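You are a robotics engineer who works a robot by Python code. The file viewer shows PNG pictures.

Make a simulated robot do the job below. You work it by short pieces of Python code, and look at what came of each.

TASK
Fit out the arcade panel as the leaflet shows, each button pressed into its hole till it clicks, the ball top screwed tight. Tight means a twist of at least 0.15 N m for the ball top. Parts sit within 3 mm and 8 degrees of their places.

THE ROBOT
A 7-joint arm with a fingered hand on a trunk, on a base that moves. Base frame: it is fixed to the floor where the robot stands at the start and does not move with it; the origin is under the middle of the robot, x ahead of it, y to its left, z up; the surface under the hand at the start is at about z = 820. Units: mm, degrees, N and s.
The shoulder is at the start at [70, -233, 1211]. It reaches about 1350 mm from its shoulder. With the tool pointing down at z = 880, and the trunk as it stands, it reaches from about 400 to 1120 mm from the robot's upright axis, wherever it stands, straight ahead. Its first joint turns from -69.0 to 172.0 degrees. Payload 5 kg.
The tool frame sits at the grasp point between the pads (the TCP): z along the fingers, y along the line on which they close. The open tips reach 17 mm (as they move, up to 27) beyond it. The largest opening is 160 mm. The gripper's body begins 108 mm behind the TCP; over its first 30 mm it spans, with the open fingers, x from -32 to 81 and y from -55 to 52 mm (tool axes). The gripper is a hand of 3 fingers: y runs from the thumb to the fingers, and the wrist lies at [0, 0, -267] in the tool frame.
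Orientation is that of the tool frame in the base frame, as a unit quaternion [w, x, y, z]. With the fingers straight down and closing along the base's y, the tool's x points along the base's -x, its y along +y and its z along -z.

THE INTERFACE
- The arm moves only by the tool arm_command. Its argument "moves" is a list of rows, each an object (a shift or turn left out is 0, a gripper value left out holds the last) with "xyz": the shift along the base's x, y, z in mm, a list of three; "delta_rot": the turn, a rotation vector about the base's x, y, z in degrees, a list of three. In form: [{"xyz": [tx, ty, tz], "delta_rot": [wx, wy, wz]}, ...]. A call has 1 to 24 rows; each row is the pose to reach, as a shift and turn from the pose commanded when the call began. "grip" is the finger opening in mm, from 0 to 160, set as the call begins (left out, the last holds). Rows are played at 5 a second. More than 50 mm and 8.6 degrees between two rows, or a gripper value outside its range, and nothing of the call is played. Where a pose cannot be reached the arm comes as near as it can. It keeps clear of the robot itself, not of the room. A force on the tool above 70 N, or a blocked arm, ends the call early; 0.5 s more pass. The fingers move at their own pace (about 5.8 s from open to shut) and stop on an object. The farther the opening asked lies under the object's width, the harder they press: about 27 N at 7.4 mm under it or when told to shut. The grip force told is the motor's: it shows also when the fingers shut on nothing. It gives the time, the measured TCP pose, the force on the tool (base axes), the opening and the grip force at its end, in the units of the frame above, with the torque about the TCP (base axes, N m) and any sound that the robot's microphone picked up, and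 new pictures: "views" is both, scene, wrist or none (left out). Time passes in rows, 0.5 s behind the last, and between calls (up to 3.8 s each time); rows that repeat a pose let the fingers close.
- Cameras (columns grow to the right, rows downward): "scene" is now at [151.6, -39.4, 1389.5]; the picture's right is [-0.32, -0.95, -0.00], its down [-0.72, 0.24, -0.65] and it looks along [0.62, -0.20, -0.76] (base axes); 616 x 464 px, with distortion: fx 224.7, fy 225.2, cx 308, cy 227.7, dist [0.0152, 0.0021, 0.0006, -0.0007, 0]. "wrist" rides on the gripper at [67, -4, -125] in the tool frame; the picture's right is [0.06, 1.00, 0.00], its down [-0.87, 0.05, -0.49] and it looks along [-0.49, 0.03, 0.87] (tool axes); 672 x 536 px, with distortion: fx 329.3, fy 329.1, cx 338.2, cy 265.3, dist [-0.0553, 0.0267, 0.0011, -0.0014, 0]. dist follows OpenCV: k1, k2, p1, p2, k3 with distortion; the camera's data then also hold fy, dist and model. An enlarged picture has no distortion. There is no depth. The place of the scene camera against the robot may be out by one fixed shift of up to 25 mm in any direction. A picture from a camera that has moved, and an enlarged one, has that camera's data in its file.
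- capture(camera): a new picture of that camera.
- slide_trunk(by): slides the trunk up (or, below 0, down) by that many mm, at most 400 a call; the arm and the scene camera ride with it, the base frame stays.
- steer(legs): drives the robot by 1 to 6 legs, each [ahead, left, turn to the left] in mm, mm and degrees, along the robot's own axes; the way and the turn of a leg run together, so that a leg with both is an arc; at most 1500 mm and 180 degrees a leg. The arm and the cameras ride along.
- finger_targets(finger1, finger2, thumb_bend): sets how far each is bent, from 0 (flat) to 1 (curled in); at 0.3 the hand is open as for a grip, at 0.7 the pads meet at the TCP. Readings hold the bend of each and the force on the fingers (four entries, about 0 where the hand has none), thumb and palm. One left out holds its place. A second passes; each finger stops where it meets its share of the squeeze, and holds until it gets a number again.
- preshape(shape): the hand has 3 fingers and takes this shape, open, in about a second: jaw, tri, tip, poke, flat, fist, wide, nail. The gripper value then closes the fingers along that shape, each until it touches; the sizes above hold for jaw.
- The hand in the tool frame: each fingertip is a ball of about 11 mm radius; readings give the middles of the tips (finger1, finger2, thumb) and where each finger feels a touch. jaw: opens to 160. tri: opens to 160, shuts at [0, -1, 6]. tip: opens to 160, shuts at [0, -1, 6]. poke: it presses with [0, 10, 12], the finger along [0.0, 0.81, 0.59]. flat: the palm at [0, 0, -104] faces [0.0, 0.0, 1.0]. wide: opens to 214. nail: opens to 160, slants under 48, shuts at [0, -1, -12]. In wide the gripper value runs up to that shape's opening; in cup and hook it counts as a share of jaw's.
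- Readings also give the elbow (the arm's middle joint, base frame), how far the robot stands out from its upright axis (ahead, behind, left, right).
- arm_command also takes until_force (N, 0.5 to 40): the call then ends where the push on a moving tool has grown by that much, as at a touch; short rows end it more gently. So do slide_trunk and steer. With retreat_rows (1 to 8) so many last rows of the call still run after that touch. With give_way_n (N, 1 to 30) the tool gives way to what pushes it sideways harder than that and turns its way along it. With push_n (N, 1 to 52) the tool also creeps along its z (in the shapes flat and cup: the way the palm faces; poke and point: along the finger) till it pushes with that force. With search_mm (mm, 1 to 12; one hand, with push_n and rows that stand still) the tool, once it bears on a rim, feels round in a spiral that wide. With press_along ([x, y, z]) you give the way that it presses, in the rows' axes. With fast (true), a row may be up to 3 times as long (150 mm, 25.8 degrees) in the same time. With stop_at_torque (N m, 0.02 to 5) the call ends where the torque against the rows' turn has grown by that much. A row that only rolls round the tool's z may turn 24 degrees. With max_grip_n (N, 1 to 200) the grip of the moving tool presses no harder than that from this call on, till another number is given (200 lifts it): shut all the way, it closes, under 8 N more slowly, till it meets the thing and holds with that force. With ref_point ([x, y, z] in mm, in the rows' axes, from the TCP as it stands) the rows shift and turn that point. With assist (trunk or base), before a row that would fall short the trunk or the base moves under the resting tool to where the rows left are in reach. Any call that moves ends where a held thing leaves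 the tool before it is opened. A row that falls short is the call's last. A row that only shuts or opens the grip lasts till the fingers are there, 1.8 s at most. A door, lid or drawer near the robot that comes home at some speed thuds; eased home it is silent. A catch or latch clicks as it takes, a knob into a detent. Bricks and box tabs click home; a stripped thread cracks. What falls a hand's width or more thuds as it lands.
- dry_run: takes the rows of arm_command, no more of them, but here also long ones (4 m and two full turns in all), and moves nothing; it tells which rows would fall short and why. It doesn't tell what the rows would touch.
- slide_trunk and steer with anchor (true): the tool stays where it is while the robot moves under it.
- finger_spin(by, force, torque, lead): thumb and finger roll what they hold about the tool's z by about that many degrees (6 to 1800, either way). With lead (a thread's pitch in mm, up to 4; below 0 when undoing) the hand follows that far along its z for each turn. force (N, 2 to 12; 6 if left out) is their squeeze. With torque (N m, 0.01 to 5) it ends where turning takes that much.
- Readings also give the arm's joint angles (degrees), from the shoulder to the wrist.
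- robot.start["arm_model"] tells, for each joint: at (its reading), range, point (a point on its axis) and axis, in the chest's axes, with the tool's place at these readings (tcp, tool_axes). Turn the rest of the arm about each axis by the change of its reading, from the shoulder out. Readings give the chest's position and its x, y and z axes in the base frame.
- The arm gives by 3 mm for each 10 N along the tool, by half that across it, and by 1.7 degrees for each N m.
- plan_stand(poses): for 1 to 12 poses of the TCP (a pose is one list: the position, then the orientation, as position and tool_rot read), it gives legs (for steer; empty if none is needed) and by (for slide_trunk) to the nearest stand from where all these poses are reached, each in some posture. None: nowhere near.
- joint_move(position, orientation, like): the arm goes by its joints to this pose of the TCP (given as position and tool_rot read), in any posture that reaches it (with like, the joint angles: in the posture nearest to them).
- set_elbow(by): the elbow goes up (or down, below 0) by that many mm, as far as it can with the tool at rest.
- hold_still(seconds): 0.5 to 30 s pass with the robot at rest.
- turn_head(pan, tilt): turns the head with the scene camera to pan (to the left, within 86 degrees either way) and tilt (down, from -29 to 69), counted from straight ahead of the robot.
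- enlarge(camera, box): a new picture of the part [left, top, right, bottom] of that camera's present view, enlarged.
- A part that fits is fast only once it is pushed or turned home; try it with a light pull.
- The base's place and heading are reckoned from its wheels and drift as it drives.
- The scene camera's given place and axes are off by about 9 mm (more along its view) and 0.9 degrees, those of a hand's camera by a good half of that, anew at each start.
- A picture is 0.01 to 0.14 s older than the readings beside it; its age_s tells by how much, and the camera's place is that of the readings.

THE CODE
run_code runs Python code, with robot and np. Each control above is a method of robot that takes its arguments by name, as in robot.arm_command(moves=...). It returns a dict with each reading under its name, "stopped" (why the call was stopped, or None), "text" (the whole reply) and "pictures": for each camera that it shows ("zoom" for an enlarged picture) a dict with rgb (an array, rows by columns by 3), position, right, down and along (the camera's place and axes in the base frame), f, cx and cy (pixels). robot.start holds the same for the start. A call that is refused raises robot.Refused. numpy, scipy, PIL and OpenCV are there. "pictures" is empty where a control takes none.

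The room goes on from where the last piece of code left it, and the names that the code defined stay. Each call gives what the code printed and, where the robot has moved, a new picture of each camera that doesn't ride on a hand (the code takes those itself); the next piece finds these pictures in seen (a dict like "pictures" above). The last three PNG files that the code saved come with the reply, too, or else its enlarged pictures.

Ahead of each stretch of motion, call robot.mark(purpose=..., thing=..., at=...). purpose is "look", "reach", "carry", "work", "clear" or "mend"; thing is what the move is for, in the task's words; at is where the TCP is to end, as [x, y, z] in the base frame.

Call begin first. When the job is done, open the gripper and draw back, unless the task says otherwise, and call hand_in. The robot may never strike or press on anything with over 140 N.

Request:
begin()

```text
The code runs in /workdir/runs/start0.
t: 0.0
position: [633.5, -491.4, 1104.9]
tool_rot: [0.0, -0.001, 1.0, 0.001]
force: [-0.6, 0.4, -0.5]
moment: [0.01, 0.01, -0.02]
finger_gap: 159.7
grasp_force: 0.0
shape: jaw
bend: [0.3, 0.3, 0.3]
finger forces: [0.0, 0.1, 0.0, 0.0, 0.0, 0.0]
fingertips: [[15.1, 89.9, 6.2], [-14.4, 89.5, 7.1], [0.1, -92.4, 4.8]]
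joint angles: [-16.4, 137.3, 13.1, 114.1, -60.0, 36.0, 46.8]
elbow: [223.6, -606.7, 1598.8]
trunk travel left (down, up): [-601.0, 339.0]
robot x, y, heading: [-3.0, 1.4, -0.0]
stands out: [697.0, 280.0, 280.0, 715.0]
chest position: [3.7, -6.1, 1210.0]
chest axes: [[1.0, 0.0, -0.003], [0.0, 1.0, 0.0049], [0.003, -0.0049, 1.0]]
head pan, tilt: [-18.5, 49.0]
at 0 s; pictures: scene
```

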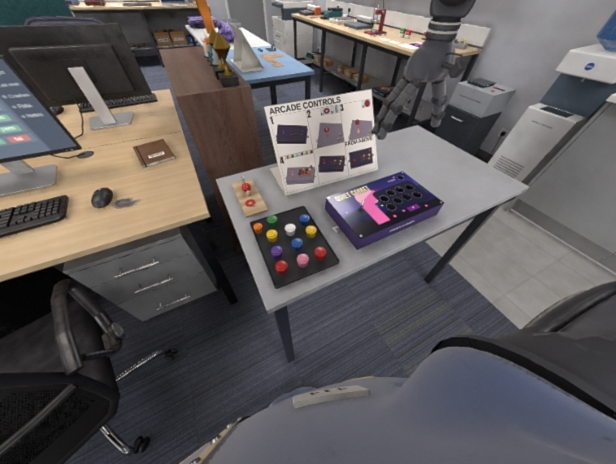

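```python
from PIL import Image
import json
print(robot.start.keys())
print(robot.start['arm_model'])
def sv(p,n):
    Image.fromarray(p['rgb']).save(n)
r=robot.enlarge(camera='scene',box=[260,85,385,200]); sv(r['pictures']['zoom'],'leaf.png'); print(r['text'])
zl=r['pictures']['zoom']
r=robot.enlarge(camera='scene',box=[225,170,345,295]); sv(r['pictures']['zoom'],'tray.png'); zt=r['pictures']['zoom']
r=robot.enlarge(camera='scene',box=[320,160,450,255]); sv(r['pictures']['zoom'],'panel.png'); zp=r['pictures']['zoom']
print({k:v for k,v in zp.items() if k!='rgb'}, zp['rgb'].shape)
```

```text
dict_keys(['stopped', 'text', 't', 'position', 'tool_rot', 'force', 'moment', 'finger_gap', 'grasp_force', 'shape', 'bend', 'finger forces', 'fingertips', 'joint angles', 'elbow', 'trunk travel left (down, up)', 'robot x, y, heading', 'stands out', 'chest position', 'chest axes', 'head pan, tilt', 'pictures', 'arm_model'])
{'at': [-16.44, 137.3, 13.1, 114.07, -59.99, 36.0, 46.83], 'range': [[-66.0, 170.0], [-23.0, 147.0], [-147.0, 147.0], [2.0, 144.0], [-84.0, 84.0], [-115.0, 115.0], [-172.0, 172.0]], 'point': [[66.4, -139.3, 1.4], [66.4, -227.2, 1.9], [101.0, -340.9, 121.3], [218.8, -599.8, 395.2], [584.1, -439.6, 246.2], [624.9, -478.1, 170.5], [625.2, -478.6, 115.5]], 'axis': [[0.0, -1.0, 0.0049], [-0.96, 0.0014, 0.2801], [0.2059, -0.6746, 0.7089], [-0.0325, 0.7193, 0.694], [0.5868, -0.5483, 0.5958], [0.6843, 0.7292, -0.0029], [0.0052, -0.0089, -0.9999]], 'slides': [False, False, False, False, False, False, False], 'tcp': [626.3, -480.5, -96.2], 'tool_axes': [[-1.0, 0.0003, -0.0052], [0.0003, 1.0, -0.0089], [0.0052, -0.0089, -0.9999]]}
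4.05 times; it has an f, cx and cy of its own
{'position': array([ 151.6,  -39.4, 1389.5]), 'right': array([-0.3167, -0.9485, -0.0037]), 'down': array([-0.7179,  0.2422, -0.6526]), 'along': array([ 0.6199, -0.204 , -0.7577]), 'f': 1070.5, 'cx': -57.3, 'cy': 326.8, 'age_s': 0.092} (462, 616, 3)
at 0 s; pictures: leaf.png, tray.png, panel.png
```

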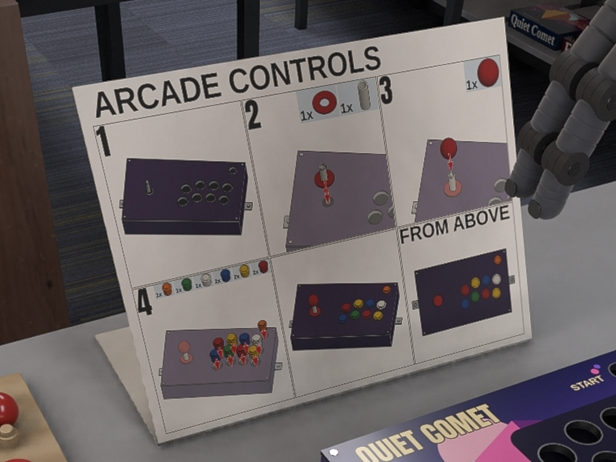

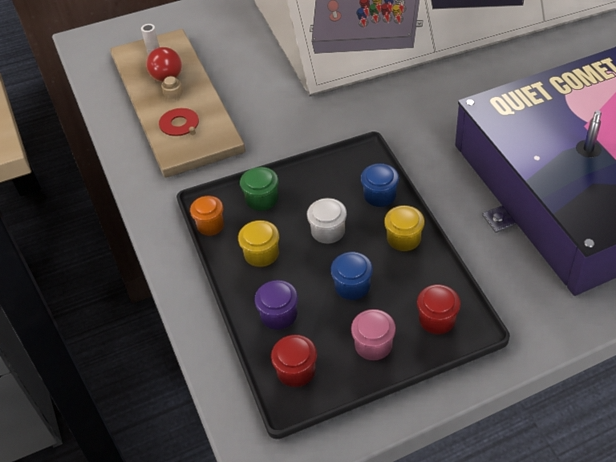

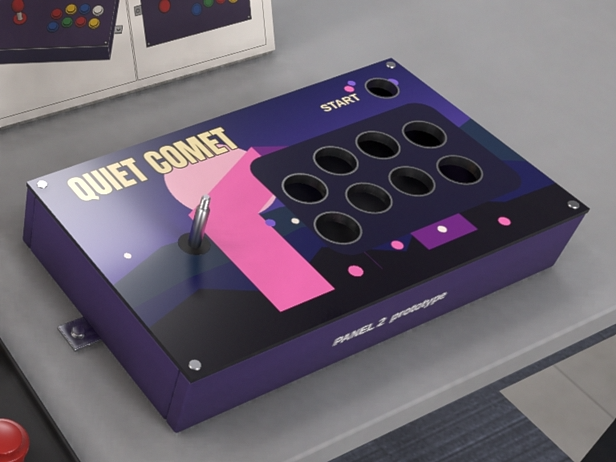

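```python
r=robot.enlarge(camera='scene',box=[335,135,385,175]); sv(r['pictures']['zoom'],'a.png'); print(r['text'])
r=robot.enlarge(camera='scene',box=[275,145,345,192]); sv(r['pictures']['zoom'],'b.png')
r=robot.enlarge(camera='scene',box=[303,95,378,150]); sv(r['pictures']['zoom'],'c.png')
```

```text
11.60 times; it has an f, cx and cy of its own
at 0 s; pictures: a.png, b.png, c.png
```

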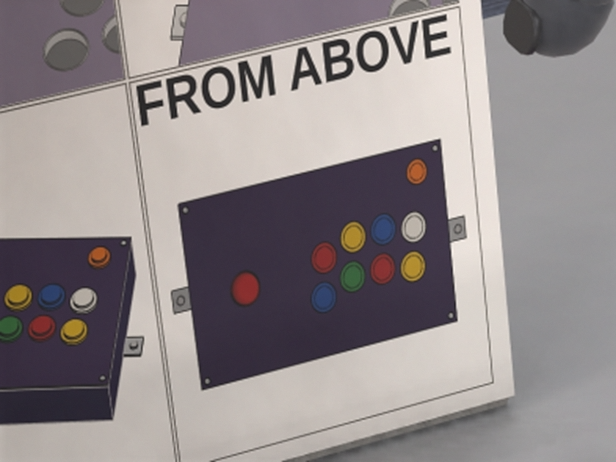

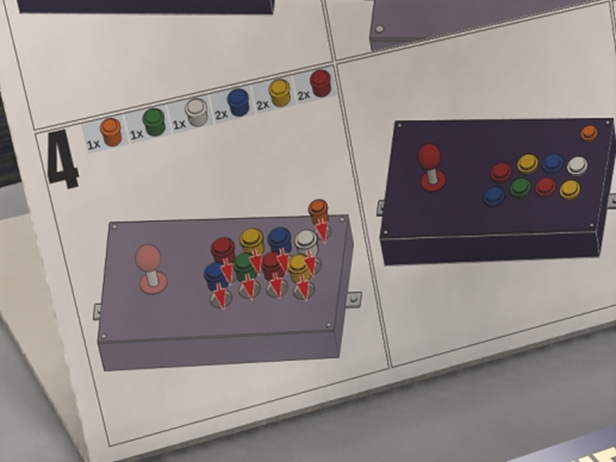

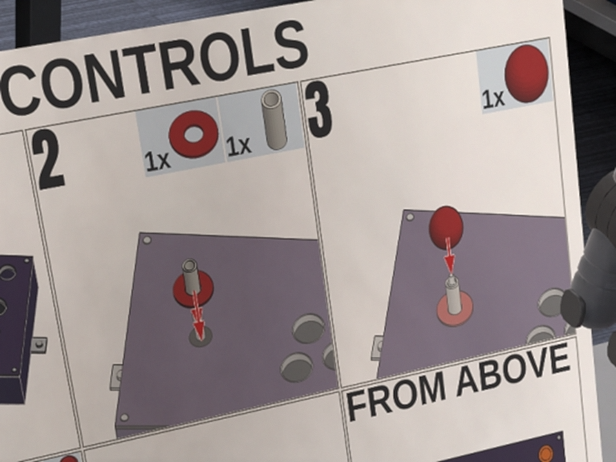

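```python
r=robot.enlarge(camera='scene',box=[226,174,276,218]); sv(r['pictures']['zoom'],'a.png'); print(r['text']); zb=r['pictures']['zoom']
r=robot.enlarge(camera='scene',box=[342,192,382,222]); sv(r['pictures']['zoom'],'b.png'); zs=r['pictures']['zoom']
r=robot.capture(camera='wrist'); sv(r['pictures']['wrist'],'c.png'); w0=r['pictures']['wrist'];print({k:v for k,v in w0.items() if k!='rgb'})
```

```text
10.53 times; it has an f, cx and cy of its own
{'position': array([ 566. , -496.8, 1229.6]), 'right': array([-0.0637,  0.998 ,  0.0027]), 'down': array([0.8693, 0.0542, 0.4914]), 'along': array([ 0.4902,  0.0337, -0.8709]), 'f': 329.3, 'cx': 338.2, 'cy': 265.3, 'fy': 329.1, 'dist': array([-0.0553,  0.0267,  0.0011, -0.0014,  0.    ]), 'model': 'radial', 'age_s': 0.114}
at 0 s; pictures: a.png, b.png, c.png
```

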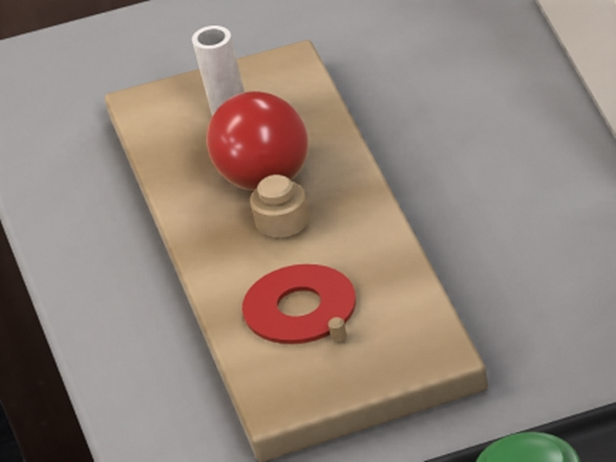

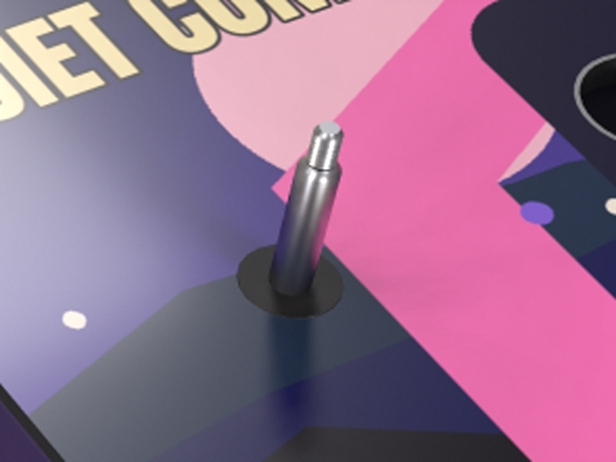

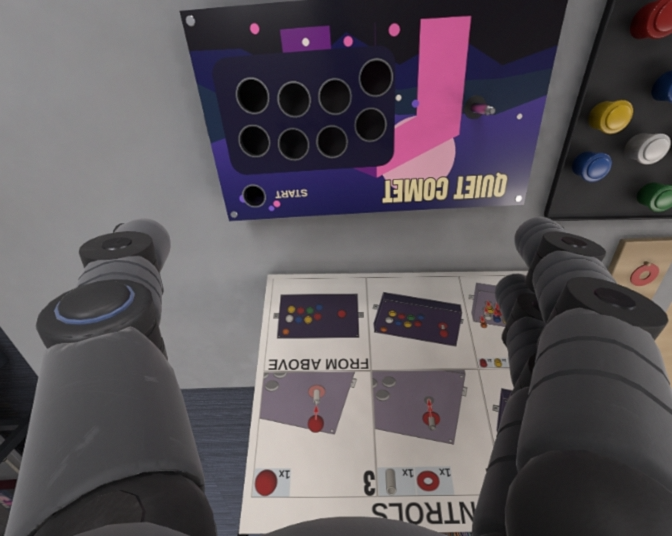

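```python
import cv2
from scipy.spatial.transform import Rotation as Rot
def ray(p,u,v):
    if 'dist' in p:
        K=np.array([[p['f'],0,p['cx']],[0,p['fy'],p['cy']],[0,0,1.]])
        x,y=cv2.undistortPoints(np.array([[[u,v]]],float),K,np.array(p['dist'],float))[0,0]
    else:
        x=(u-p['cx'])/p['f']; y=(v-p['cy'])/p['f']
    d=np.array(p['along'])+x*np.array(p['right'])+y*np.array(p['down'])
    return np.array(p['position'],float),d/np.linalg.norm(d)
def atz(p,u,v,z):
    o,d=ray(p,u,v); return o+d*(z-o[2])/d[2]
def proj(p,P):
    P=np.atleast_2d(P)-p['position']
    X=np.c_[P@p['right'],P@p['down'],P@p['along']]
    if 'dist' in p:
        K=np.array([[p['f'],0,p['cx']],[0,p['fy'],p['cy']],[0,0,1.]])
        return cv2.projectPoints(X,np.zeros(3),np.zeros(3),K,np.array(p['dist'],float))[0][:,0]
    return np.c_[p['cx']+p['f']*X[:,0]/X[:,2],p['cy']+p['f']*X[:,1]/X[:,2]]
def tri(*obs):
    A=np.zeros((3,3));b=np.zeros(3);R=[]
    for p,u,v in obs:
        o,d=ray(p,u,v);M=np.eye(3)-np.outer(d,d);A+=M;b+=M@o;R.append((o,M))
    X=np.linalg.solve(A,b)
    return X,[round(float(np.linalg.norm(M@(X-o))),1) for o,M in R]
def enl(cam,box,n):
    r=robot.enlarge(camera=cam,box=box); p=r['pictures']['zoom']; sv(p,n); return p
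np.set_printoptions(precision=1,suppress=True)
wp=enl('wrist',[170,0,420,230],'a.png')
ws=enl('wrist',[420,60,560,220],'b.png')
wt=enl('wrist',[540,0,672,310],'c.png')
```

```text
at 0 s; pictures: a.png, b.png, c.png
```

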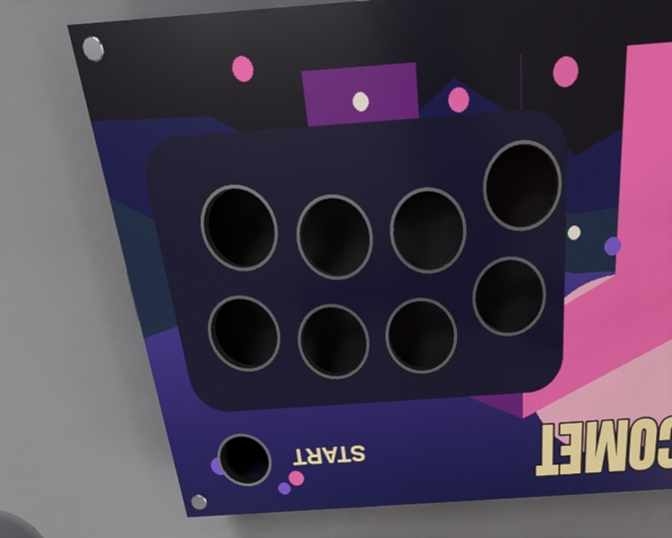

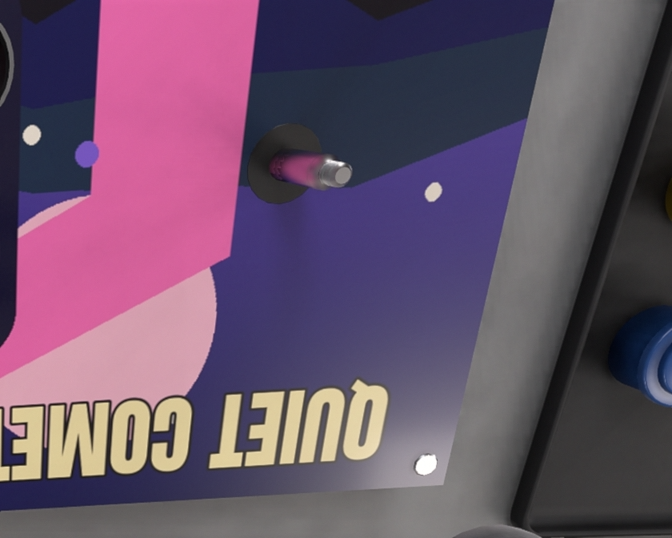

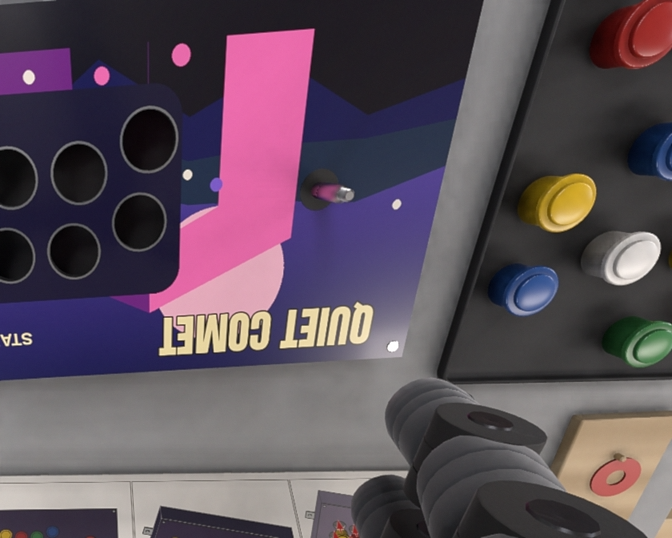

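```python
obs={
'start':[(zp,382,88),(wp,245,459.5)],
'T4':[(zp,424.5,134),(wp,244,333)],
'T3':[(zp,377.5,145),(wp,333.5,341)],
'T2':[(zp,335.5,160),(wp,421,335.5)],
'T1':[(zp,304.5,188),(wp,509,296)],
'B4':[(zp,459.5,169.5),(wp,239.5,227.5)],
'B3':[(zp,412,181),(wp,334.5,236.5)],
'B2':[(zp,369,198),(wp,428,230)],
'B1':[(zp,337.5,227.5),(wp,522,185)],
'scrFR':[(zp,391,64.5),(wp,199,502)],
'scrNR':[(zp,573.5,204.5),(wp,93,48)],
'scrFL':[(zp,42,184),(ws,426.5,464.5)],
'shaft_top':[(zs,328,129),(ws,342.5,174)],
'shaft_base':[(zs,290,281),(ws,285,163.5)],
'dot':[(zs,74,320),(ws,433.5,191.5)],
'washer':[(zb,299,302),(wt,616,477)],
'blue1':[(zt,380,176),(wt,534,289)],
'yel1':[(zt,404.5,218),(wt,571,201)],
'white':[(zt,326.5,211),(wt,637,256)],
}
for k,o in obs.items(): print(k,*tri(*o))
```

```text
start [ 684.1 -576.6  882.9] [4.9, 4.9]
T4 [ 625.8 -573.2  884.6] [4.4, 4.4]
T3 [ 627.  -534.4  883.2] [4.4, 4.4]
T2 [ 622.2 -496.   883.1] [4.2, 4.2]
T1 [ 603.5 -459.2  882.8] [3.9, 3.9]
B4 [ 584.2 -572.5  885.4] [3.9, 3.9]
B3 [ 585.1 -534.   884.4] [3.8, 3.8]
B2 [ 580.1 -495.8  883.6] [3.5, 3.5]
B1 [ 561.6 -459.   883.5] [3.4, 3.4]
scrFR [ 707.2 -600.2  883.4] [5.2, 5.2]
scrNR [ 528.  -622.3  887.3] [3.3, 3.3]
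scrFL [ 667.4 -286.   881.1] [3.4, 3.4]
shaft_top [ 579.7 -360.3  923.9] [3.0, 3.0]
shaft_base [ 579.5 -359.9  882.2] [2.8, 2.8]
dot [ 584.  -313.1  881.5] [2.8, 2.8]
washer [780.7 -30.2 833.2] [3.7, 3.7]
blue1 [ 630.9 -188.1  853.3] [3.6, 3.6]
yel1 [ 577.  -192.1  855.5] [3.2, 3.2]
white [ 605.8 -132.2  854.6] [3.3, 3.3]
at 0 s; pictures: none, as the robot has not moved
```

```python
s0=robot.start['pictures']['scene']
print('leaflet bottom L',atz(zl,160,443,820),'R',atz(zl,531,338,820), 'foot back',atz(zl,96,336,820))
print('leaf BR',tri((zl,531,338),(w0,268,274)))
print('leaf ball icon',tri((zl,488,72),(w0,265.5,482)))
print('leaf washer icon',tri((zl,324,102),(w0,428,481)))
A=atz(zl,160,443,820);B=atz(zl,531,338,820);C=tri((zl,488,72),(w0,265.5,482))[0]
n=np.cross(B-A,C-A);n/=np.linalg.norm(n)
for uv in [(73,87),(504,17)]:
    o,d=ray(zl,*uv);print('top',o+d*((A-o)@n)/(d@n))
for nm,uv in dict(bTL=(107,94),bTR=(311,41),bBR=(485,366),bBL=(254,440),wL=(243,308),wR=(356,297),wiL=(277,304),wiR=(321,299),peg=(339,338),stand=(281,220)).items():
    print(nm,atz(zb,*uv,832))
print('ball',atz(zb,257,141,850),atz(zb,206,143,850),atz(zb,308,139,850))
print('sleeve',atz(zb,212,37,864),atz(zb,193,39,864),atz(zb,231,35,864))
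a=enl('scene',[234,176,260,198],'a.png')
b=enl('scene',[268,245,316,281],'b.png')
c=enl('wrist',[610,235,672,300],'c.png')
```

```text
leaflet bottom L [ 798.5 -164.4  820. ] R [ 834.8 -580.2  820. ] foot back [ 986.9 -143.7  820. ]
leaf BR (array([ 820.6, -577.1,  825.2]), [6.9, 6.9])
leaf ball icon (array([ 964.1, -552.2, 1036.6]), [4.8, 4.8])
leaf washer icon (array([ 940.3, -373.2, 1042. ]), [4.2, 4.2])
top [ 956.4 -152.6 1081.1]
top [ 991.3 -573.8 1078.2]
bTL [924.7  21.5 832. ]
bTR [932.6 -56.4 832. ]
bBR [735.9 -83.2 832. ]
bBL [726.2  -4.7 832. ]
wL [790.4 -10.2 832. ]
wR [783.5 -48.  832. ]
wiL [788.7 -21.6 832. ]
wiR [786.3 -36.4 832. ]
peg [765.1 -39.  832. ]
stand [832.  -29.6 832. ]
ball [855.4 -28.3 850. ] [860.1 -10.9 850. ] [850.7 -45.7 850. ]
sleeve [901.7 -21.7 864. ] [902.7 -15.  864. ] [900.7 -28.4 864. ]
at 0 s; pictures: a.png, b.png, c.png
```

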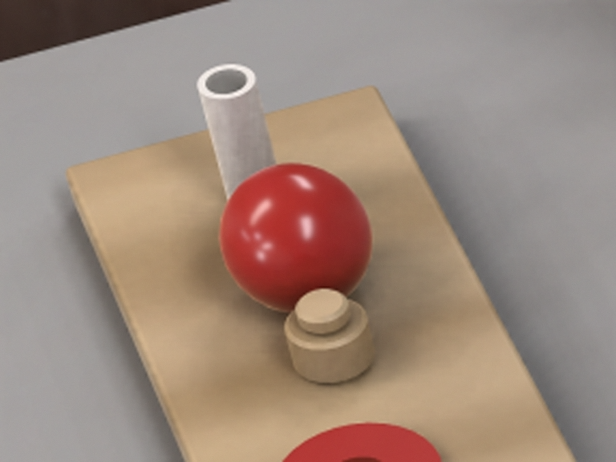

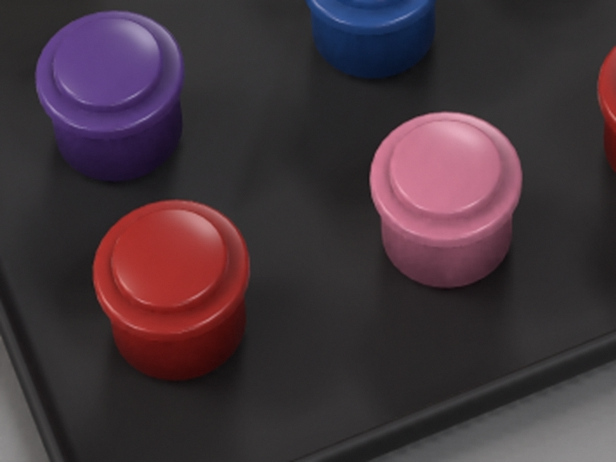

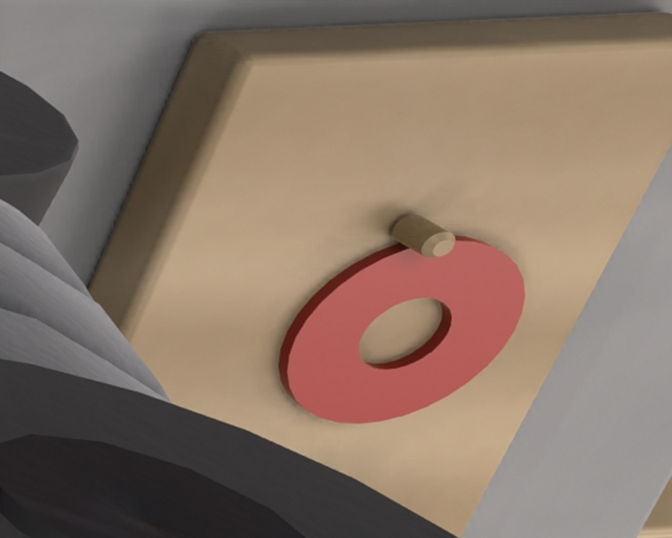

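```python
from scipy.spatial.transform import Slerp
from scipy.interpolate import PchipInterpolator
def q2R(q): return Rot.from_quat([q[1],q[2],q[3],q[0]])
def R2q(R):
    q=R.as_quat(); return [q[3],q[0],q[1],q[2]]
RD=Rot.from_matrix(np.diag([-1.,1,-1]))
def yawR(a): return Rot.from_euler('z',a,degrees=True)*RD
S={'r':robot.start,'p':np.array(robot.start['position'],float),'R':q2R(robot.start['tool_rot'])}
def brief(r):
    R=q2R(r['tool_rot'])
    print('t',r['t'],'pos',r['position'],'rot',np.round((R*RD.inv()).as_rotvec(degrees=True),1),'F',r['force'],'M',r['moment'],'gap',r['finger_gap'],'gf',r['grasp_force'],'stop',r['stopped'])
    extra=[l for l in r['text'].split('\n') if l.split(':')[0] not in robot.start]
    if extra: print('   ',extra)
def upd(r,sync=False):
    S['r']=r
    if sync: S['p']=np.array(r['position'],float)
    brief(r); return r
def mkrows(pts,R=None,step=40,astep=7.5,minrows=1):
    P=np.array([S['p']]+[np.array(p,float) for p in pts])
    R=S['R'] if R is None else R
    rv=(R*S['R'].inv()).as_rotvec(degrees=True)
    s=np.r_[0,np.cumsum(np.maximum(np.linalg.norm(np.diff(P,axis=0),axis=1),1e-6))]
    f=PchipInterpolator(s,P)
    ss=np.linspace(0,s[-1],400);Q=f(ss);L=np.r_[0,np.cumsum(np.linalg.norm(np.diff(Q,axis=0),axis=1)+1e-12)]
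    n=int(max(minrows,np.ceil(L[-1]*1.3/step),np.ceil(np.linalg.norm(rv)*1.3/astep)))
    n=min(n,24)
    t=np.arange(1,n+1)/n; u=0.4*t+0.6*(3*t**2-2*t**3)
    return [{'xyz':[float(x) for x in f(np.interp(a*L[-1],L,ss))-S['p']],'delta_rot':[float(x) for x in rv*a]} for a in u],P[-1],R
def go(pts,R=None,step=45,minrows=1,hold=0,**kw):
    rows,pe,R=mkrows(pts,R,step,minrows=minrows)
    rows+= [rows[-1]]*hold
    r=robot.arm_command(moves=rows,**kw)
    S['p']=pe.copy();S['R']=R
    return upd(r,sync=bool(r['stopped']) or 'push_n' in kw or 'give_way_n' in kw)
V={'w0':(w0,robot.start),'wp':(wp,robot.start),'ws':(ws,robot.start),'wt':(wt,robot.start),'wb0':(c,robot.start)}
def wcap(name,fn='a.png'):
    p=robot.capture(camera='wrist')['pictures']['wrist'];V[name]=(p,S['r']);sv(p,fn);return p
def wenl(name,box,fn='b.png'):
    p=enl('wrist',[int(round(x)) for x in box],fn);V[name]=(p,S['r']);return p
rows,_,_=mkrows([[700,-220,1040],[778,-30,930]],yawR(7),45)
print(len(rows),robot.dry_run(moves=rows)['text'])
robot.mark(purpose='reach',thing='dust washer',at=[781,-30,850])
r=upd(robot.preshape(shape='nail'));print(r['fingertips'])
r=go([[700,-220,1040],[778,-30,930]],yawR(7),grip=48,minrows=18)
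print(r['text'])
p=wcap('w1')
```

```text
16 would fall short: row 12, 13, 14, 15, 16 (row 12: joint 1, 2, 5 at its end (1 is at the shoulder); short by 35.0 mm and 0.0 degrees; another posture of the arm reaches the last pose; with assist the robot looks for a place from which the rows are in reach)
fingertips at the last pose, as now bent (base frame): [[751.0, 59.0, 924.0], [780.0, 62.0, 924.0], [787.0, -120.0, 927.0]]
t 0.9 pos [633.1, -491.0, 1105.2] rot [0.1 0.1 0.1] F [0.3, -0.2, 0.5] M [-0.03, 0.01, 0.0] gap 159.7 gf 0.0 stop None
[[15.1, 89.9, 6.2], [-14.4, 89.5, 7.1], [0.1, -92.4, 4.8]]
t 4.8 pos [728.7, -134.5, 1000.9] rot [ 0.  -0.1  5. ] F [-0.2, 0.3, 0.6] M [0.0, 0.03, -0.01] gap 48.6 gf 0.0 stop None
    ['out of reach, approached as far as the arm can: row 13 (row 13: joint 1, 2, 5 at its end (1 is at the shoulder); short by 18.0 mm and 0.0 degrees)', "joints allow a turn about the tool's z of: [100.0, -240.0]"]
t: 4.8
position: [728.7, -134.5, 1000.9]
tool_rot: [0.001, -0.044, 0.999, 0.0]
force: [-0.2, 0.3, 0.6]
moment: [0.0, 0.03, -0.01]
finger_gap: 48.6
grasp_force: 0.0
shape: nail
bend: [0.62, 0.62, 0.46]
finger forces: [0.0, 0.0, 0.0, 0.0, 0.0, 0.1]
fingertips: [[15.1, 33.7, -12.5], [-14.2, 34.1, -12.2], [-0.8, -35.9, -12.8]]
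joint angles: [-66.0, 146.9, 75.2, 107.9, -82.6, 18.2, 68.3]
elbow: [523.4, -511.0, 1401.2]
out of reach, approached as far as the arm can: row 13 (row 13: joint 1, 2, 5 at its end (1 is at the shoulder); short by 18.0 mm and 0.0 degrees)
joints allow a turn about the tool's z of: [100.0, -240.0]
trunk travel left (down, up): [-601.0, 339.0]
robot x, y, heading: [-3.0, 1.4, -0.0]
stands out: [784.0, 280.0, 280.0, 601.0]
chest position: [5.1, -3.5, 1209.5]
chest axes: [[1.0, 0.0001, -0.0046], [-0.0001, 1.0, 0.0034], [0.0046, -0.0034, 1.0]]
head pan, tilt: [-18.5, 49.0]
at 5 s; pictures: scene, a.png
```

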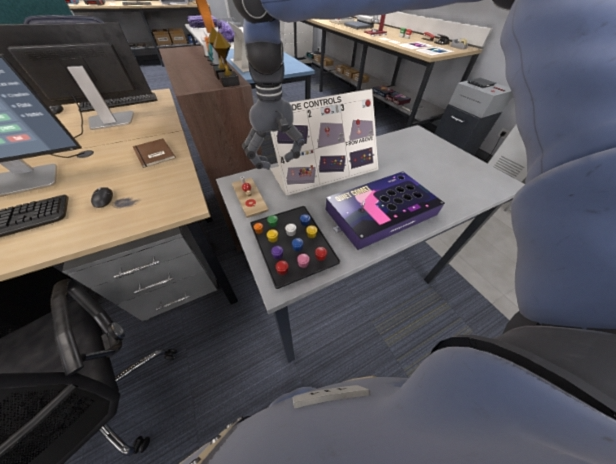

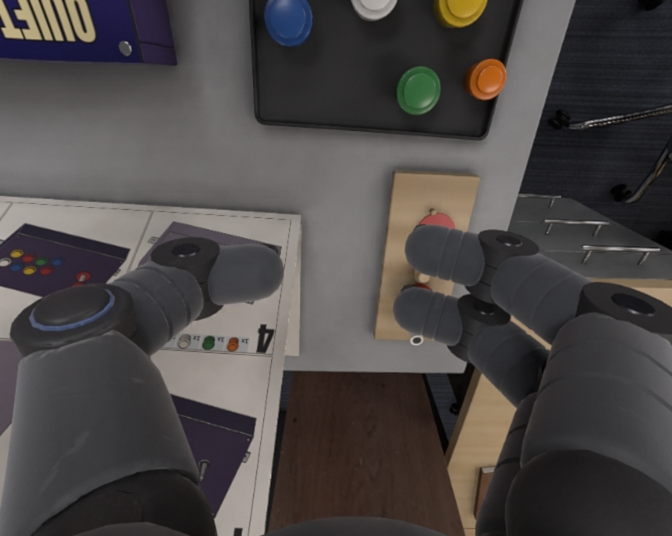

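```python
r=S['r'];S['p']=np.array(r['position'],float);S['R']=q2R(r['tool_rot'])
from scipy.optimize import least_squares,minimize
AM=robot.start['arm_model'];q0=np.array(AM['at']);AX=np.array(AM['axis']);AX/=np.linalg.norm(AX,axis=1)[:,None];PT=np.array(AM['point']);LIM=np.array(AM['range'])
def rodr(a,t):
    K=np.array([[0,-a[2],a[1]],[a[2],0,-a[0]],[-a[1],a[0],0]]);return np.eye(3)+np.sin(t)*K+(1-np.cos(t))*K@K
def fk(q,ch):
    R=np.eye(3);t=np.zeros(3);el=None
    for i in range(7):
        if i==3: el=R@PT[3]+t
        Ri=rodr(AX[i],np.radians(q[i]-q0[i]));t=t+R@(PT[i]-Ri@PT[i]);R=R@Ri
    return R@np.array(AM['tcp'])+t+ch, R@np.array(AM['tool_axes']).T, el+ch
print(fk(r['joint angles'],np.array(r['chest position'])))
def best(P,Rt,ch,qi):
    Rt=Rt.as_matrix()
    def con(x):
        p,R,_=fk(x[:7],ch);return np.r_[(p-P)/10,Rot.from_matrix(R@Rt.T).as_rotvec(degrees=True)]
    s=minimize(lambda x:-x[7],np.r_[qi,0],method='SLSQP',constraints=[{'type':'eq','fun':con},{'type':'ineq','fun':lambda x:np.r_[x[:7]-LIM[:,0]-x[7],LIM[:,1]-x[:7]-x[7]]}],options={'maxiter':80})
    return s.x[7] if np.abs(con(s.x)).max()<0.1 else -99,s.x[:7]
W={'washer':[781,-30,835],'sleeve':[895,-22,860],'sleeveUp':[895,-22,950],'redL':[480,-60,855],'redLup':[480,-60,930],'orange':[640,-30,855],'shaft':[580,-360,960],'start':[684,-577,890],'B4':[584,-572,890]}
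qc=np.array(r['joint angles'])
for dy,dz in [(0,-300),(0,-150),(0,0),(0,150),(0,300),(200,0),(200,150)]:
    print(dy,dz,{k:round(best(np.array(P,float),yawR(7),np.array([5,-4+dy,1210+dz]),qc)[0]) for k,P in W.items()})
print(robot.plan_stand(poses=[list(map(float,P))+R2q(yawR(7)) for P in W.values()])['text'])
```

```text
(array([ 725.5, -129.1, 1007.5]), array([[-1. , -0.1,  0. ],
       [-0.1,  1. , -0. ],
       [-0. , -0. , -1. ]]), array([ 522.8, -505.9, 1404.8]))
0 -300 {'washer': -12, 'sleeve': -22, 'sleeveUp': -26, 'redL': -1, 'redLup': -1, 'orange': -7, 'shaft': 8, 'start': 11, 'B4': 13}
0 -150 {'washer': -10, 'sleeve': -18, 'sleeveUp': -20, 'redL': -2, 'redLup': -1, 'orange': -6, 'shaft': 15, 'start': 18, 'B4': 20}
0 0 {'washer': -12, 'sleeve': -17, 'sleeveUp': -17, 'redL': -6, 'redLup': -4, 'orange': -8, 'shaft': 15, 'start': 24, 'B4': 26}
0 150 {'washer': -17, 'sleeve': -21, 'sleeveUp': -18, 'redL': -13, 'redLup': -9, 'orange': -13, 'shaft': 15, 'start': 14, 'B4': 22}
0 300 {'washer': -23, 'sleeve': -27, 'sleeveUp': -23, 'redL': -21, 'redLup': -17, 'orange': -21, 'shaft': 3, 'start': -3, 'B4': 1}
200 0 {'washer': 0, 'sleeve': -5, 'sleeveUp': -4, 'redL': 1, 'redLup': 0, 'orange': 6, 'shaft': 24, 'start': 26, 'B4': 28}
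200 150 {'washer': -7, 'sleeve': -11, 'sleeveUp': -7, 'redL': 2, 'redLup': 4, 'orange': -2, 'shaft': 28, 'start': 13, 'B4': 26}
legs: []
by: 0.0
at 5 s; pictures: scene
```

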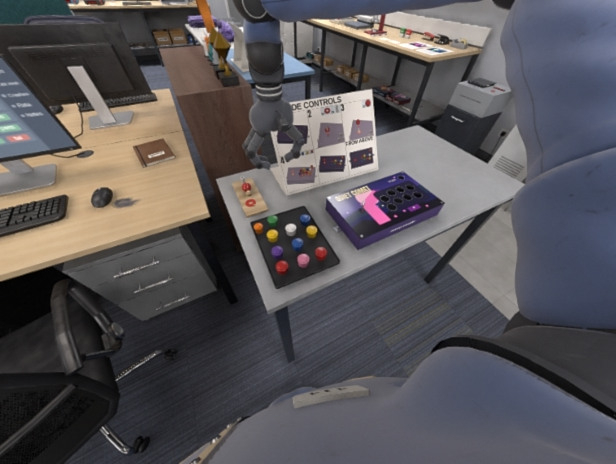

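```python
rng=np.random.default_rng(0)
ch=np.array([5,-4,1210.])
W['now']=list(S['p'])
for k,P in W.items():
    sols=[]
    for i in range(25):
        m,q=best(np.array(P,float),yawR(7),ch,rng.uniform(LIM[:,0],LIM[:,1]))
        if m>-3 and not any(np.abs(q-s[1]).max()<5 for s in sols): sols.append((m,q))
    print(k)
    for m,q in sorted(sols,key=lambda s:-s[0])[:4]: print('   ',round(m),q,fk(q,ch)[2])
```

```text
washer
    24 [ 110.2   17.3 -123.5   97.4  -60.5   16.    71.5] [ 589.9 -367.7 1382.9]
sleeve
    22 [ 109.    11.  -125.4   77.9  -62.4   24.9   60.1] [ 604.6 -307.4 1374.7]
sleeveUp
    20 [ 116.    10.4 -126.6   78.5  -63.6   31.4   60.1] [ 581.7 -302.2 1438.2]
redL
redLup
orange
    25 [ 114.8   20.7 -122.2  117.7  -59.2   10.6   86.2] [ 566.2 -399.  1420.9]
shaft
    15 [-41.3 125.1  41.  128.8 -68.8  16.4  58.3] [ 318.7 -675.  1454. ]
start
    24 [-41.4 123.4  21.8 103.7 -60.4  18.5  29.6] [ 309.1 -691.1 1432.7]
    20 [121.2  -2.9 126.9 104.7  49.3  22.3  73.6] [ 563.1 -231.2 1485.5]
B4
    26 [-26.4 120.6   6.8 116.6 -57.6  14.8  33. ] [ 233.1 -711.  1457.7]
    21 [125.4  -2.4 126.4 117.4  44.9  17.8  62.6] [ 541.5 -237.  1521. ]
    4 [ 137.4   74.5 -142.6  115.   -79.6    8.    28.7] [ 209.6 -765.7 1321. ]
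now
    21 [ 127.6   28.  -126.3  109.2  -63.3   25.7   69.7] [ 488.  -466.9 1507.8]
    0 [-65.7 146.7  73.6 107.4 -81.2  18.7  65.6] [ 520.8 -508.7 1406.5]
at 5 s; pictures: none, as the robot has not moved
```

```python
bt=dict(orange=(207,206),green=(259.5,179),blue1=(380,176),white=(326.5,211),yel1=(404.5,218),yel2=(258.5,233),blue2=(351.5,266),purple=(276,294),red1=(438.5,299),pink=(373.5,325),red2=(293,350))
for k,uv in bt.items(): print(k,atz(zt,*uv,855))
print('table corners',atz(s0,268,311,820),atz(s0,529,186,820),atz(s0,215,178,820),'leg',atz(s0,290,362,0),'chair',atz(s0,176,352,30),atz(s0,145,440,30),atz(s0,120,340,480),'deskleg',atz(s0,235,303,0))
W={'washer':[781,-30,825],'sleeve':[895,-22,860],'sleeveUp':[895,-22,950],'red2':[480,-75,855],'red2up':[480,-75,930],'red1':[490,-190,855],'orange':[640,-30,855],'shaft':[580,-360,960],'start':[684,-577,890],'B4':[584,-572,890],'B4up':[584,-572,940]}
def evalstand(dx,dy,h,dz,qi):
    Rb=Rot.from_euler('z',h,degrees=True)
    out={}
    for k,P in W.items():
        Pl=Rb.inv().apply(np.array(P,float)-[dx,dy,0])
        out[k]=round(best(Pl,yawR(7-h),np.array([5,-4,1210+dz]),qi)[0])
    return out
qB=np.array([114.8,20.7,-122.2,117.7,-59.2,10.6,86.2]);qA=np.array([-41.3,125.1,41.,118.8,-68.8,16.4,58.3])
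for dz in (-150,0,100,200): print('B',dz,evalstand(0,0,0,dz,qB))
for st in [(0,0,25,0),(0,0,35,0),(-100,0,30,0),(-100,0,40,0),(0,300,0,0),(0,400,0,0),(-50,150,20,0),(-50,200,20,0),(-50,100,30,0),(0,0,35,100)]: print('A',st,evalstand(*st,qA))
```

```text
orange [647.4 -35.7 855. ]
green [664. -85. 855.]
blue1 [ 633.6 -186.4  855. ]
white [ 609.3 -130.8  855. ]
yel1 [ 580.8 -191.   855. ]
yel2 [604.1 -70.9 855. ]
blue2 [ 546.5 -134.2  855. ]
purple [539.1 -70.5 855. ]
red1 [ 494.2 -189.1  855. ]
pink [ 487.5 -134.   855. ]
red2 [485.6 -70.8 855. ]
table corners [386.5  -8.9 820. ] [  545.7 -1075.6   820. ] [996.1  84.9 820. ] leg [418.6 -21.5   0. ] chair [656.  545.6  30. ] [336.9 651.3  30. ] [599.2 548.2 480. ] deskleg [841.4 222.2   0. ]
B -150 {'washer': 23, 'sleeve': 19, 'sleeveUp': 17, 'red2': 4, 'red2up': 6, 'red1': 2, 'orange': 25, 'shaft': 9, 'start': 3, 'B4': -3, 'B4up': -4}
B 0 {'washer': 24, 'sleeve': 22, 'sleeveUp': 20, 'red2': 5, 'red2up': 4, 'red1': 3, 'orange': 25, 'shaft': 12, 'start': 10, 'B4': 4, 'B4up': 2}
B 100 {'washer': 24, 'sleeve': 23, 'sleeveUp': 22, 'red2': 9, 'red2up': 6, 'red1': 7, 'orange': 25, 'shaft': 15, 'start': 15, 'B4': 11, 'B4up': 8}
B 200 {'washer': 25, 'sleeve': 24, 'sleeveUp': 23, 'red2': 15, 'red2up': 10, 'red1': 13, 'orange': 25, 'shaft': 18, 'start': 21, 'B4': 19, 'B4up': 15}
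A (0, 0, 25, 0) {'washer': 10, 'sleeve': 8, 'sleeveUp': 10, 'red2': -7, 'red2up': -8, 'red1': -8, 'orange': 13, 'shaft': -19, 'start': -14, 'B4': -15, 'B4up': -19}
A (0, 0, 35, 0) {'washer': 21, 'sleeve': 18, 'sleeveUp': 19, 'red2': -11, 'red2up': -12, 'red1': -13, 'orange': 8, 'shaft': -20, 'start': -102, 'B4': -111, 'B4up': -109}
A (-100, 0, 30, 0) {'washer': 12, 'sleeve': 7, 'sleeveUp': 10, 'red2': 2, 'red2up': 1, 'red1': 2, 'orange': 18, 'shaft': -19, 'start': -14, 'B4': -15, 'B4up': -19}
A (-100, 0, 40, 0) {'washer': 23, 'sleeve': 18, 'sleeveUp': 20, 'red2': -2, 'red2up': -3, 'red1': -10, 'orange': 19, 'shaft': -20, 'start': -16, 'B4': -111, 'B4up': -108}
A (0, 300, 0, 0) {'washer': 5, 'sleeve': -1, 'sleeveUp': 1, 'red2': 4, 'red2up': 3, 'red1': 12, 'orange': 13, 'shaft': 24, 'start': 23, 'B4': 29, 'B4up': 26}
A (0, 400, 0, 0) {'washer': 9, 'sleeve': 2, 'sleeveUp': 4, 'red2': 10, 'red2up': 9, 'red1': 20, 'orange': 19, 'shaft': 25, 'start': 15, 'B4': 29, 'B4up': 27}
A (-50, 150, 20, 0) {'washer': 13, 'sleeve': 8, 'sleeveUp': 11, 'red2': -1, 'red2up': -3, 'red1': -7, 'orange': 18, 'shaft': -20, 'start': -12, 'B4': -14, 'B4up': -19}
A (-50, 200, 20, 0) {'washer': 16, 'sleeve': 11, 'sleeveUp': 14, 'red2': -1, 'red2up': -2, 'red1': -9, 'orange': 19, 'shaft': -20, 'start': -12, 'B4': -14, 'B4up': -19}
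A (-50, 100, 30, 0) {'washer': 21, 'sleeve': 16, 'sleeveUp': 19, 'red2': -5, 'red2up': -6, 'red1': -10, 'orange': 15, 'shaft': -20, 'start': -15, 'B4': -104, 'B4up': -101}
A (0, 0, 35, 100) {'washer': 13, 'sleeve': 12, 'sleeveUp': 17, 'red2': -6, 'red2up': -10, 'red1': -7, 'orange': 12, 'shaft': -13, 'start': -9, 'B4': -10, 'B4up': -13}
at 5 s; pictures: none, as the robot has not moved
```

```python
for dz in (200,260):
  ch2=np.array([5,-4,1210.+dz])
  print('B',dz,evalstand(0,0,0,dz,qB))
  for T in ([729,-134,1000+dz],[760,-50,1160],[770,-30,1050],[778,-30,950]):
    m,qe=best(np.array(T,float),yawR(7),ch2,qB);print(T,round(m),qe)
    for a in np.linspace(0,1,7):
        p,R,el=fk(qc+(qe-qc)*a,ch2);print('    ',p,R[:,2],el)
```

```text
B 200 {'washer': 25, 'sleeve': 24, 'sleeveUp': 23, 'red2': 15, 'red2up': 10, 'red1': 13, 'orange': 25, 'shaft': 18, 'start': 21, 'B4': 19, 'B4up': 15}
[729, -134, 1200] 21 [ 127.5   28.  -126.3  109.2  -63.3   25.7   69.7]
     [ 725.4 -129.6 1208. ] [ 0. -0. -1.] [ 522.7 -506.4 1605.3]
     [ 712.5 -478.7 1314.6] [ 0.1 -0.1 -1. ] [ 293.1 -662.7 1697.2]
     [ 610.2 -642.3 1256.2] [ 0.2  0.1 -1. ] [ 112.6 -765.  1585.3]
     [ 622.3 -545.4 1124.2] [ 0.2  0.5 -0.9] [ 121.7 -791.5 1396.7]
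     [ 690.1 -297.  1097.4] [ 0.   0.7 -0.7] [ 297.5 -738.6 1321.7]
     [ 700.1 -109.3 1135.2] [-0.1  0.5 -0.9] [ 474.7 -621.8 1450.4]
     [ 729. -134. 1200.] [ 0.  0. -1.] [ 488.6 -466.5 1707.2]
[760, -50, 1160] 23 [ 122.    19.6 -124.4  102.6  -61.4   24.7   73. ]
     [ 725.4 -129.6 1208. ] [ 0. -0. -1.] [ 522.7 -506.4 1605.3]
     [ 716.8 -488.1 1306.1] [ 0.1 -0.1 -1. ] [ 291.6 -671.2 1685.1]
     [ 619.1 -650.5 1230.9] [ 0.2  0.2 -1. ] [ 116.6 -772.8 1558.2]
     [ 642.5 -534.2 1086.9] [ 0.2  0.5 -0.8] [ 139.9 -787.3 1359. ]
     [ 716.6 -254.9 1062.4] [ 0.   0.7 -0.7] [ 332.5 -713.  1283.5]
     [ 721.2  -40.1 1102.2] [-0.2  0.5 -0.8] [ 520.7 -569.9 1419. ]
     [ 760.  -50. 1160.] [ 0.  0. -1.] [ 539.5 -389.2 1681.3]
[770, -30, 1050] 24 [ 111.8   17.7 -123.5   99.4  -60.5   16.5   72.8]
     [ 725.4 -129.6 1208. ] [ 0. -0. -1.] [ 522.7 -506.4 1605.3]
     [ 721.1 -495.6 1290. ] [ 0.1 -0.1 -1. ] [ 298.1 -673.1 1676.6]
     [ 618.4 -667.8 1198.6] [ 0.2  0.1 -1. ] [ 124.3 -774.3 1549.5]
     [ 631.4 -554.1 1028.3] [ 0.2  0.5 -0.9] [ 138.3 -786.  1345. ]
     [ 706.9 -265.9  975.4] [ 0.   0.7 -0.7] [ 323.6 -706.7 1247.6]
     [ 720.3  -35.3 1002.4] [-0.2  0.5 -0.9] [ 525.8 -557.7 1352. ]
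     [ 770.  -30. 1050.] [ 0.  0. -1.] [ 584.  -371.4 1596.8]
[778, -30, 950] 24 [ 102.6   17.3 -122.9   95.1  -59.9    9.7   69.9]
     [ 725.4 -129.6 1208. ] [ 0. -0. -1.] [ 522.7 -506.4 1605.3]
     [ 725.7 -502.8 1276.6] [ 0.1 -0.1 -1. ] [ 304.6 -673.6 1670. ]
     [ 616.4 -688.1 1172.7] [ 0.2  0.1 -1. ] [ 131.2 -774.7 1545.1]
     [ 614.1 -584.1  977.4] [ 0.2  0.4 -0.9] [ 133.3 -785.7 1337.8]
     [ 688.7 -295.1  892.6] [-0.   0.6 -0.8] [ 306.4 -705.2 1220. ]
     [715.5 -53.1 905.4] [-0.2  0.5 -0.9] [ 515.9 -554.8 1291.7]
     [778. -30. 950.] [ 0.  0. -1.] [ 608.  -367.  1513.2]
B 260 {'washer': 26, 'sleeve': 25, 'sleeveUp': 24, 'red2': 20, 'red2up': 14, 'red1': 18, 'orange': 25, 'shaft': 21, 'start': 24, 'B4': 24, 'B4up': 20}
[729, -134, 1260] 21 [ 127.5   28.  -126.3  109.2  -63.3   25.7   69.7]
     [ 725.4 -129.6 1268. ] [ 0. -0. -1.] [ 522.7 -506.4 1665.3]
     [ 712.5 -478.7 1374.6] [ 0.1 -0.1 -1. ] [ 293.1 -662.7 1757.2]
     [ 610.2 -642.3 1316.2] [ 0.2  0.1 -1. ] [ 112.6 -765.  1645.3]
     [ 622.3 -545.4 1184.2] [ 0.2  0.5 -0.9] [ 121.7 -791.5 1456.7]
     [ 690.1 -297.  1157.4] [ 0.   0.7 -0.7] [ 297.5 -738.6 1381.7]
     [ 700.1 -109.3 1195.2] [-0.1  0.5 -0.9] [ 474.7 -621.8 1510.4]
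     [ 729. -134. 1260.] [ 0.  0. -1.] [ 488.6 -466.5 1767.2]
[760, -50, 1160] 23 [ 116.7   19.9 -123.9  102.4  -60.9   19.6   73. ]
     [ 725.4 -129.6 1268. ] [ 0. -0. -1.] [ 522.7 -506.4 1665.3]
     [ 718.6 -490.3 1357.6] [ 0.1 -0.1 -1. ] [ 295.9 -671.  1741.9]
     [ 617.9 -657.8 1275.7] [ 0.2  0.1 -1. ] [ 121.1 -772.5 1617.6]
     [ 633.8 -545.7 1119. ] [ 0.2  0.5 -0.9] [ 136.8 -787.5 1417.1]
     [ 707.5 -265.8 1078.1] [ 0.   0.7 -0.7] [ 322.8 -713.9 1328.6]
     [ 717.   -45.8 1109.5] [-0.2  0.5 -0.8] [ 518.7 -571.7 1444.7]
     [ 760.  -50. 1160.] [ 0.  0. -1.] [ 561.6 -391.6 1696.9]
[770, -30, 1050] 24 [ 106.4   17.7 -123.1   97.8  -60.1   12.    71.7]
     [ 725.4 -129.6 1268. ] [ 0. -0. -1.] [ 522.7 -506.4 1665.3]
     [ 723.3 -499.1 1341.7] [ 0.1 -0.1 -1. ] [ 302.1 -673.2 1732.9]
     [ 616.9 -678.  1243.3] [ 0.2  0.1 -1. ] [ 128.5 -774.4 1607.6]
     [ 620.8 -569.6 1059. ] [ 0.2  0.4 -0.9] [ 135.1 -786.  1401.7]
     [ 695. -281.  988.] [ 0.   0.6 -0.8] [ 313.  -706.6 1291.9]
     [ 714.7  -44.3 1006.4] [-0.2  0.5 -0.9] [ 520.  -557.4 1376.5]
     [ 770.  -30. 1050.] [ 0.  0. -1.] [ 599.3 -370.8 1607.9]
[778, -30, 950] 25 [  97.1   16.9 -122.3   92.3  -59.3    5.9   67.9]
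     [ 725.4 -129.6 1268. ] [ 0. -0. -1.] [ 522.7 -506.4 1665.3]
     [ 728.7 -507.  1328.8] [ 0.1 -0.1 -1. ] [ 308.4 -673.9 1726. ]
     [ 615.1 -700.7 1218. ] [ 0.2  0.1 -1. ] [ 135.1 -775.  1602.3]
     [ 602.2 -603.3 1008.4] [ 0.1  0.4 -0.9] [ 130.  -785.4 1393.7]
     [ 673.9 -314.5  904.2] [-0.   0.6 -0.8] [ 294.8 -704.2 1264.4]
     [708.  -65.6 907.3] [-0.2  0.5 -0.9] [ 506.2 -552.9 1316.4]
     [778. -30. 950.] [ 0.  0. -1.] [ 615.9 -364.1 1521.8]
at 5 s; pictures: none, as the robot has not moved
```

```python
import time,itertools
t0=time.time()
W2={k:W[k] for k in ['sleeve','red2up','red1','shaft','B4up']}
def ev2(dx,dy,h,dz):
    Rb=Rot.from_euler('z',h,degrees=True);out=[]
    for k,P in W2.items():
        Pl=Rb.inv().apply(np.array(P,float)-[dx,dy,0])
        m=max(best(Pl,yawR(7-h),np.array([5,-4,1210+dz]),qi)[0] for qi in (qA,np.array([10,120,-20,125,-55,15,20.])))
        out.append(round(m))
        if m<-2: break
    return out
res=[]
for st in itertools.product([-200,-100,0],[0,150],[15,22,30],[-250,-100,100,250]):
    o=ev2(*st);res.append((min(o),st,o))
    if time.time()-t0>100: break
for x in sorted(res,key=lambda x:-x[0])[:10]: print(x)
print(len(res),time.time()-t0)
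```

```text
(10, (-200, 150, 30, -100), [10, 14, 17, 19, 22])
(8, (-100, 150, 30, -250), [12, 8, 9, 8, 10])
(6, (-200, 150, 30, -250), [6, 14, 16, 11, 14])
(6, (-100, 150, 22, -250), [6, 11, 11, 10, 12])
(5, (-100, 0, 30, -250), [6, 9, 5, 10, 9])
(4, (-100, 150, 22, -100), [10, 4, 7, 19, 20])
(3, (-200, 0, 30, -100), [3, 14, 14, 20, 20])
(3, (-100, 150, 15, -100), [3, 7, 10, 20, 22])
(2, (-100, 0, 22, -100), [2, 5, 4, 20, 20])
(2, (-100, 0, 30, 100), [2, 3, 6, 18, 28])
72 19.250997066497803
at 5 s; pictures: none, as the robot has not moved
```

```python
robot.mark(purpose='mend',thing='arm posture, to reach the dust washer',at=[760,-50,1160])
r=upd(robot.slide_trunk(by=250),sync=True)
ch=np.array(r['chest position']);print(ch,r['joint angles'])
m,qe=best(np.array([760,-50,1160.]),yawR(7),ch,qB);print(m,qe)
try:
    r=upd(robot.joint_move(position=[760,-50,1160],orientation=[float(x) for x in R2q(yawR(7))],like=[float(x) for x in qe]),sync=True)
    S['R']=yawR(7);print(r['text'])
except robot.Refused as e: print('refused',e)
```

```text
t 8.4 pos [730.0, -134.5, 1248.7] rot [ 0.2 -0.1  5.2] F [-1.7, 0.9, 0.9] M [-0.01, 0.01, -0.02] gap 48.6 gf 0.1 stop None
[   7.    -5.5 1457.1] [-66.0, 146.9, 75.3, 107.9, -82.6, 18.3, 68.3]
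23.02657350013834 [ 117.9   19.8 -124.   102.8  -61.    20.6   73.4]
t 22.9 pos [759.1, -49.7, 1159.7] rot [0.3 0.3 7.2] F [-0.6, 0.3, 0.0] M [-0.02, 0.02, 0.0] gap 48.6 gf 0.0 stop None
t: 22.9
position: [759.1, -49.7, 1159.7]
tool_rot: [-0.003, -0.063, 0.998, 0.003]
force: [-0.6, 0.3, 0.0]
moment: [-0.02, 0.02, 0.0]
finger_gap: 48.6
grasp_force: 0.0
shape: nail
bend: [0.62, 0.62, 0.46]
finger forces: [0.0, 0.0, 0.1, 0.0, 0.0, 0.0]
fingertips: [[15.1, 33.7, -12.5], [-14.2, 34.1, -12.2], [-0.8, -35.9, -12.8]]
joint angles: [116.0, 20.7, -120.5, 102.5, -64.5, 19.3, 72.4]
elbow: [559.9, -402.0, 1678.1]
trunk travel left (down, up): [-851.0, 89.0]
robot x, y, heading: [-3.0, 1.4, -0.0]
stands out: [816.0, 280.0, 280.0, 496.0]
chest position: [7.3, -4.1, 1460.3]
chest axes: [[1.0, 0.0, -0.005], [0.0, 1.0, 0.0028], [0.005, -0.0028, 1.0]]
head pan, tilt: [-18.5, 49.0]
at 23 s; pictures: scene
```

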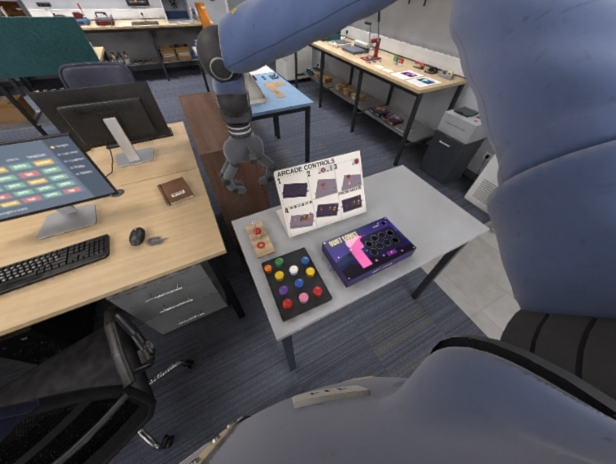

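```python
p=wcap('w2','c.png')
wenl('w2a',[290,60,430,230],'w2a.png')
wenl('w2b',[190,0,400,120],'w2b.png')
wenl('w2c',[0,0,200,160],'w2c.png')
def go(pts,R=None,step=45,minrows=1,hold=0,check=True,**kw):
    rows,pe,R=mkrows(pts,R,step,minrows=minrows)
    rows+= [rows[-1]]*hold
    if check:
        t=robot.dry_run(moves=rows)['text']
        if 'would fall short' in t: raise RuntimeError(t)
    r=robot.arm_command(moves=rows,**kw)
    S['p']=pe.copy();S['R']=R
    return upd(r,sync=bool(r['stopped']) or 'push_n' in kw or 'give_way_n' in kw or 'out of reach' in r['text'])
robot.mark(purpose='reach',thing='dust washer',at=[781,-33,835])
r=go([[778,-33,890]],yawR(7),minrows=10)
print(r['joint angles'])
p=wcap('w3','a.png')
p=wenl('w3a',[240,130,440,330],'b.png')
sv(V['w2'][0],'c.png')
```

```text
t 25.4 pos [779.7, -33.3, 889.6] rot [0.2 0.  6.8] F [-0.5, 0.3, 0.0] M [-0.05, 0.02, 0.02] gap 48.6 gf 0.0 stop None
    ["joints allow a turn about the tool's z of: [110.0, -250.0]"]
[96.9, 14.4, -128.4, 91.0, -53.3, 5.8, 69.5]
at 25 s; pictures: scene, a.png, b.png, c.png
```

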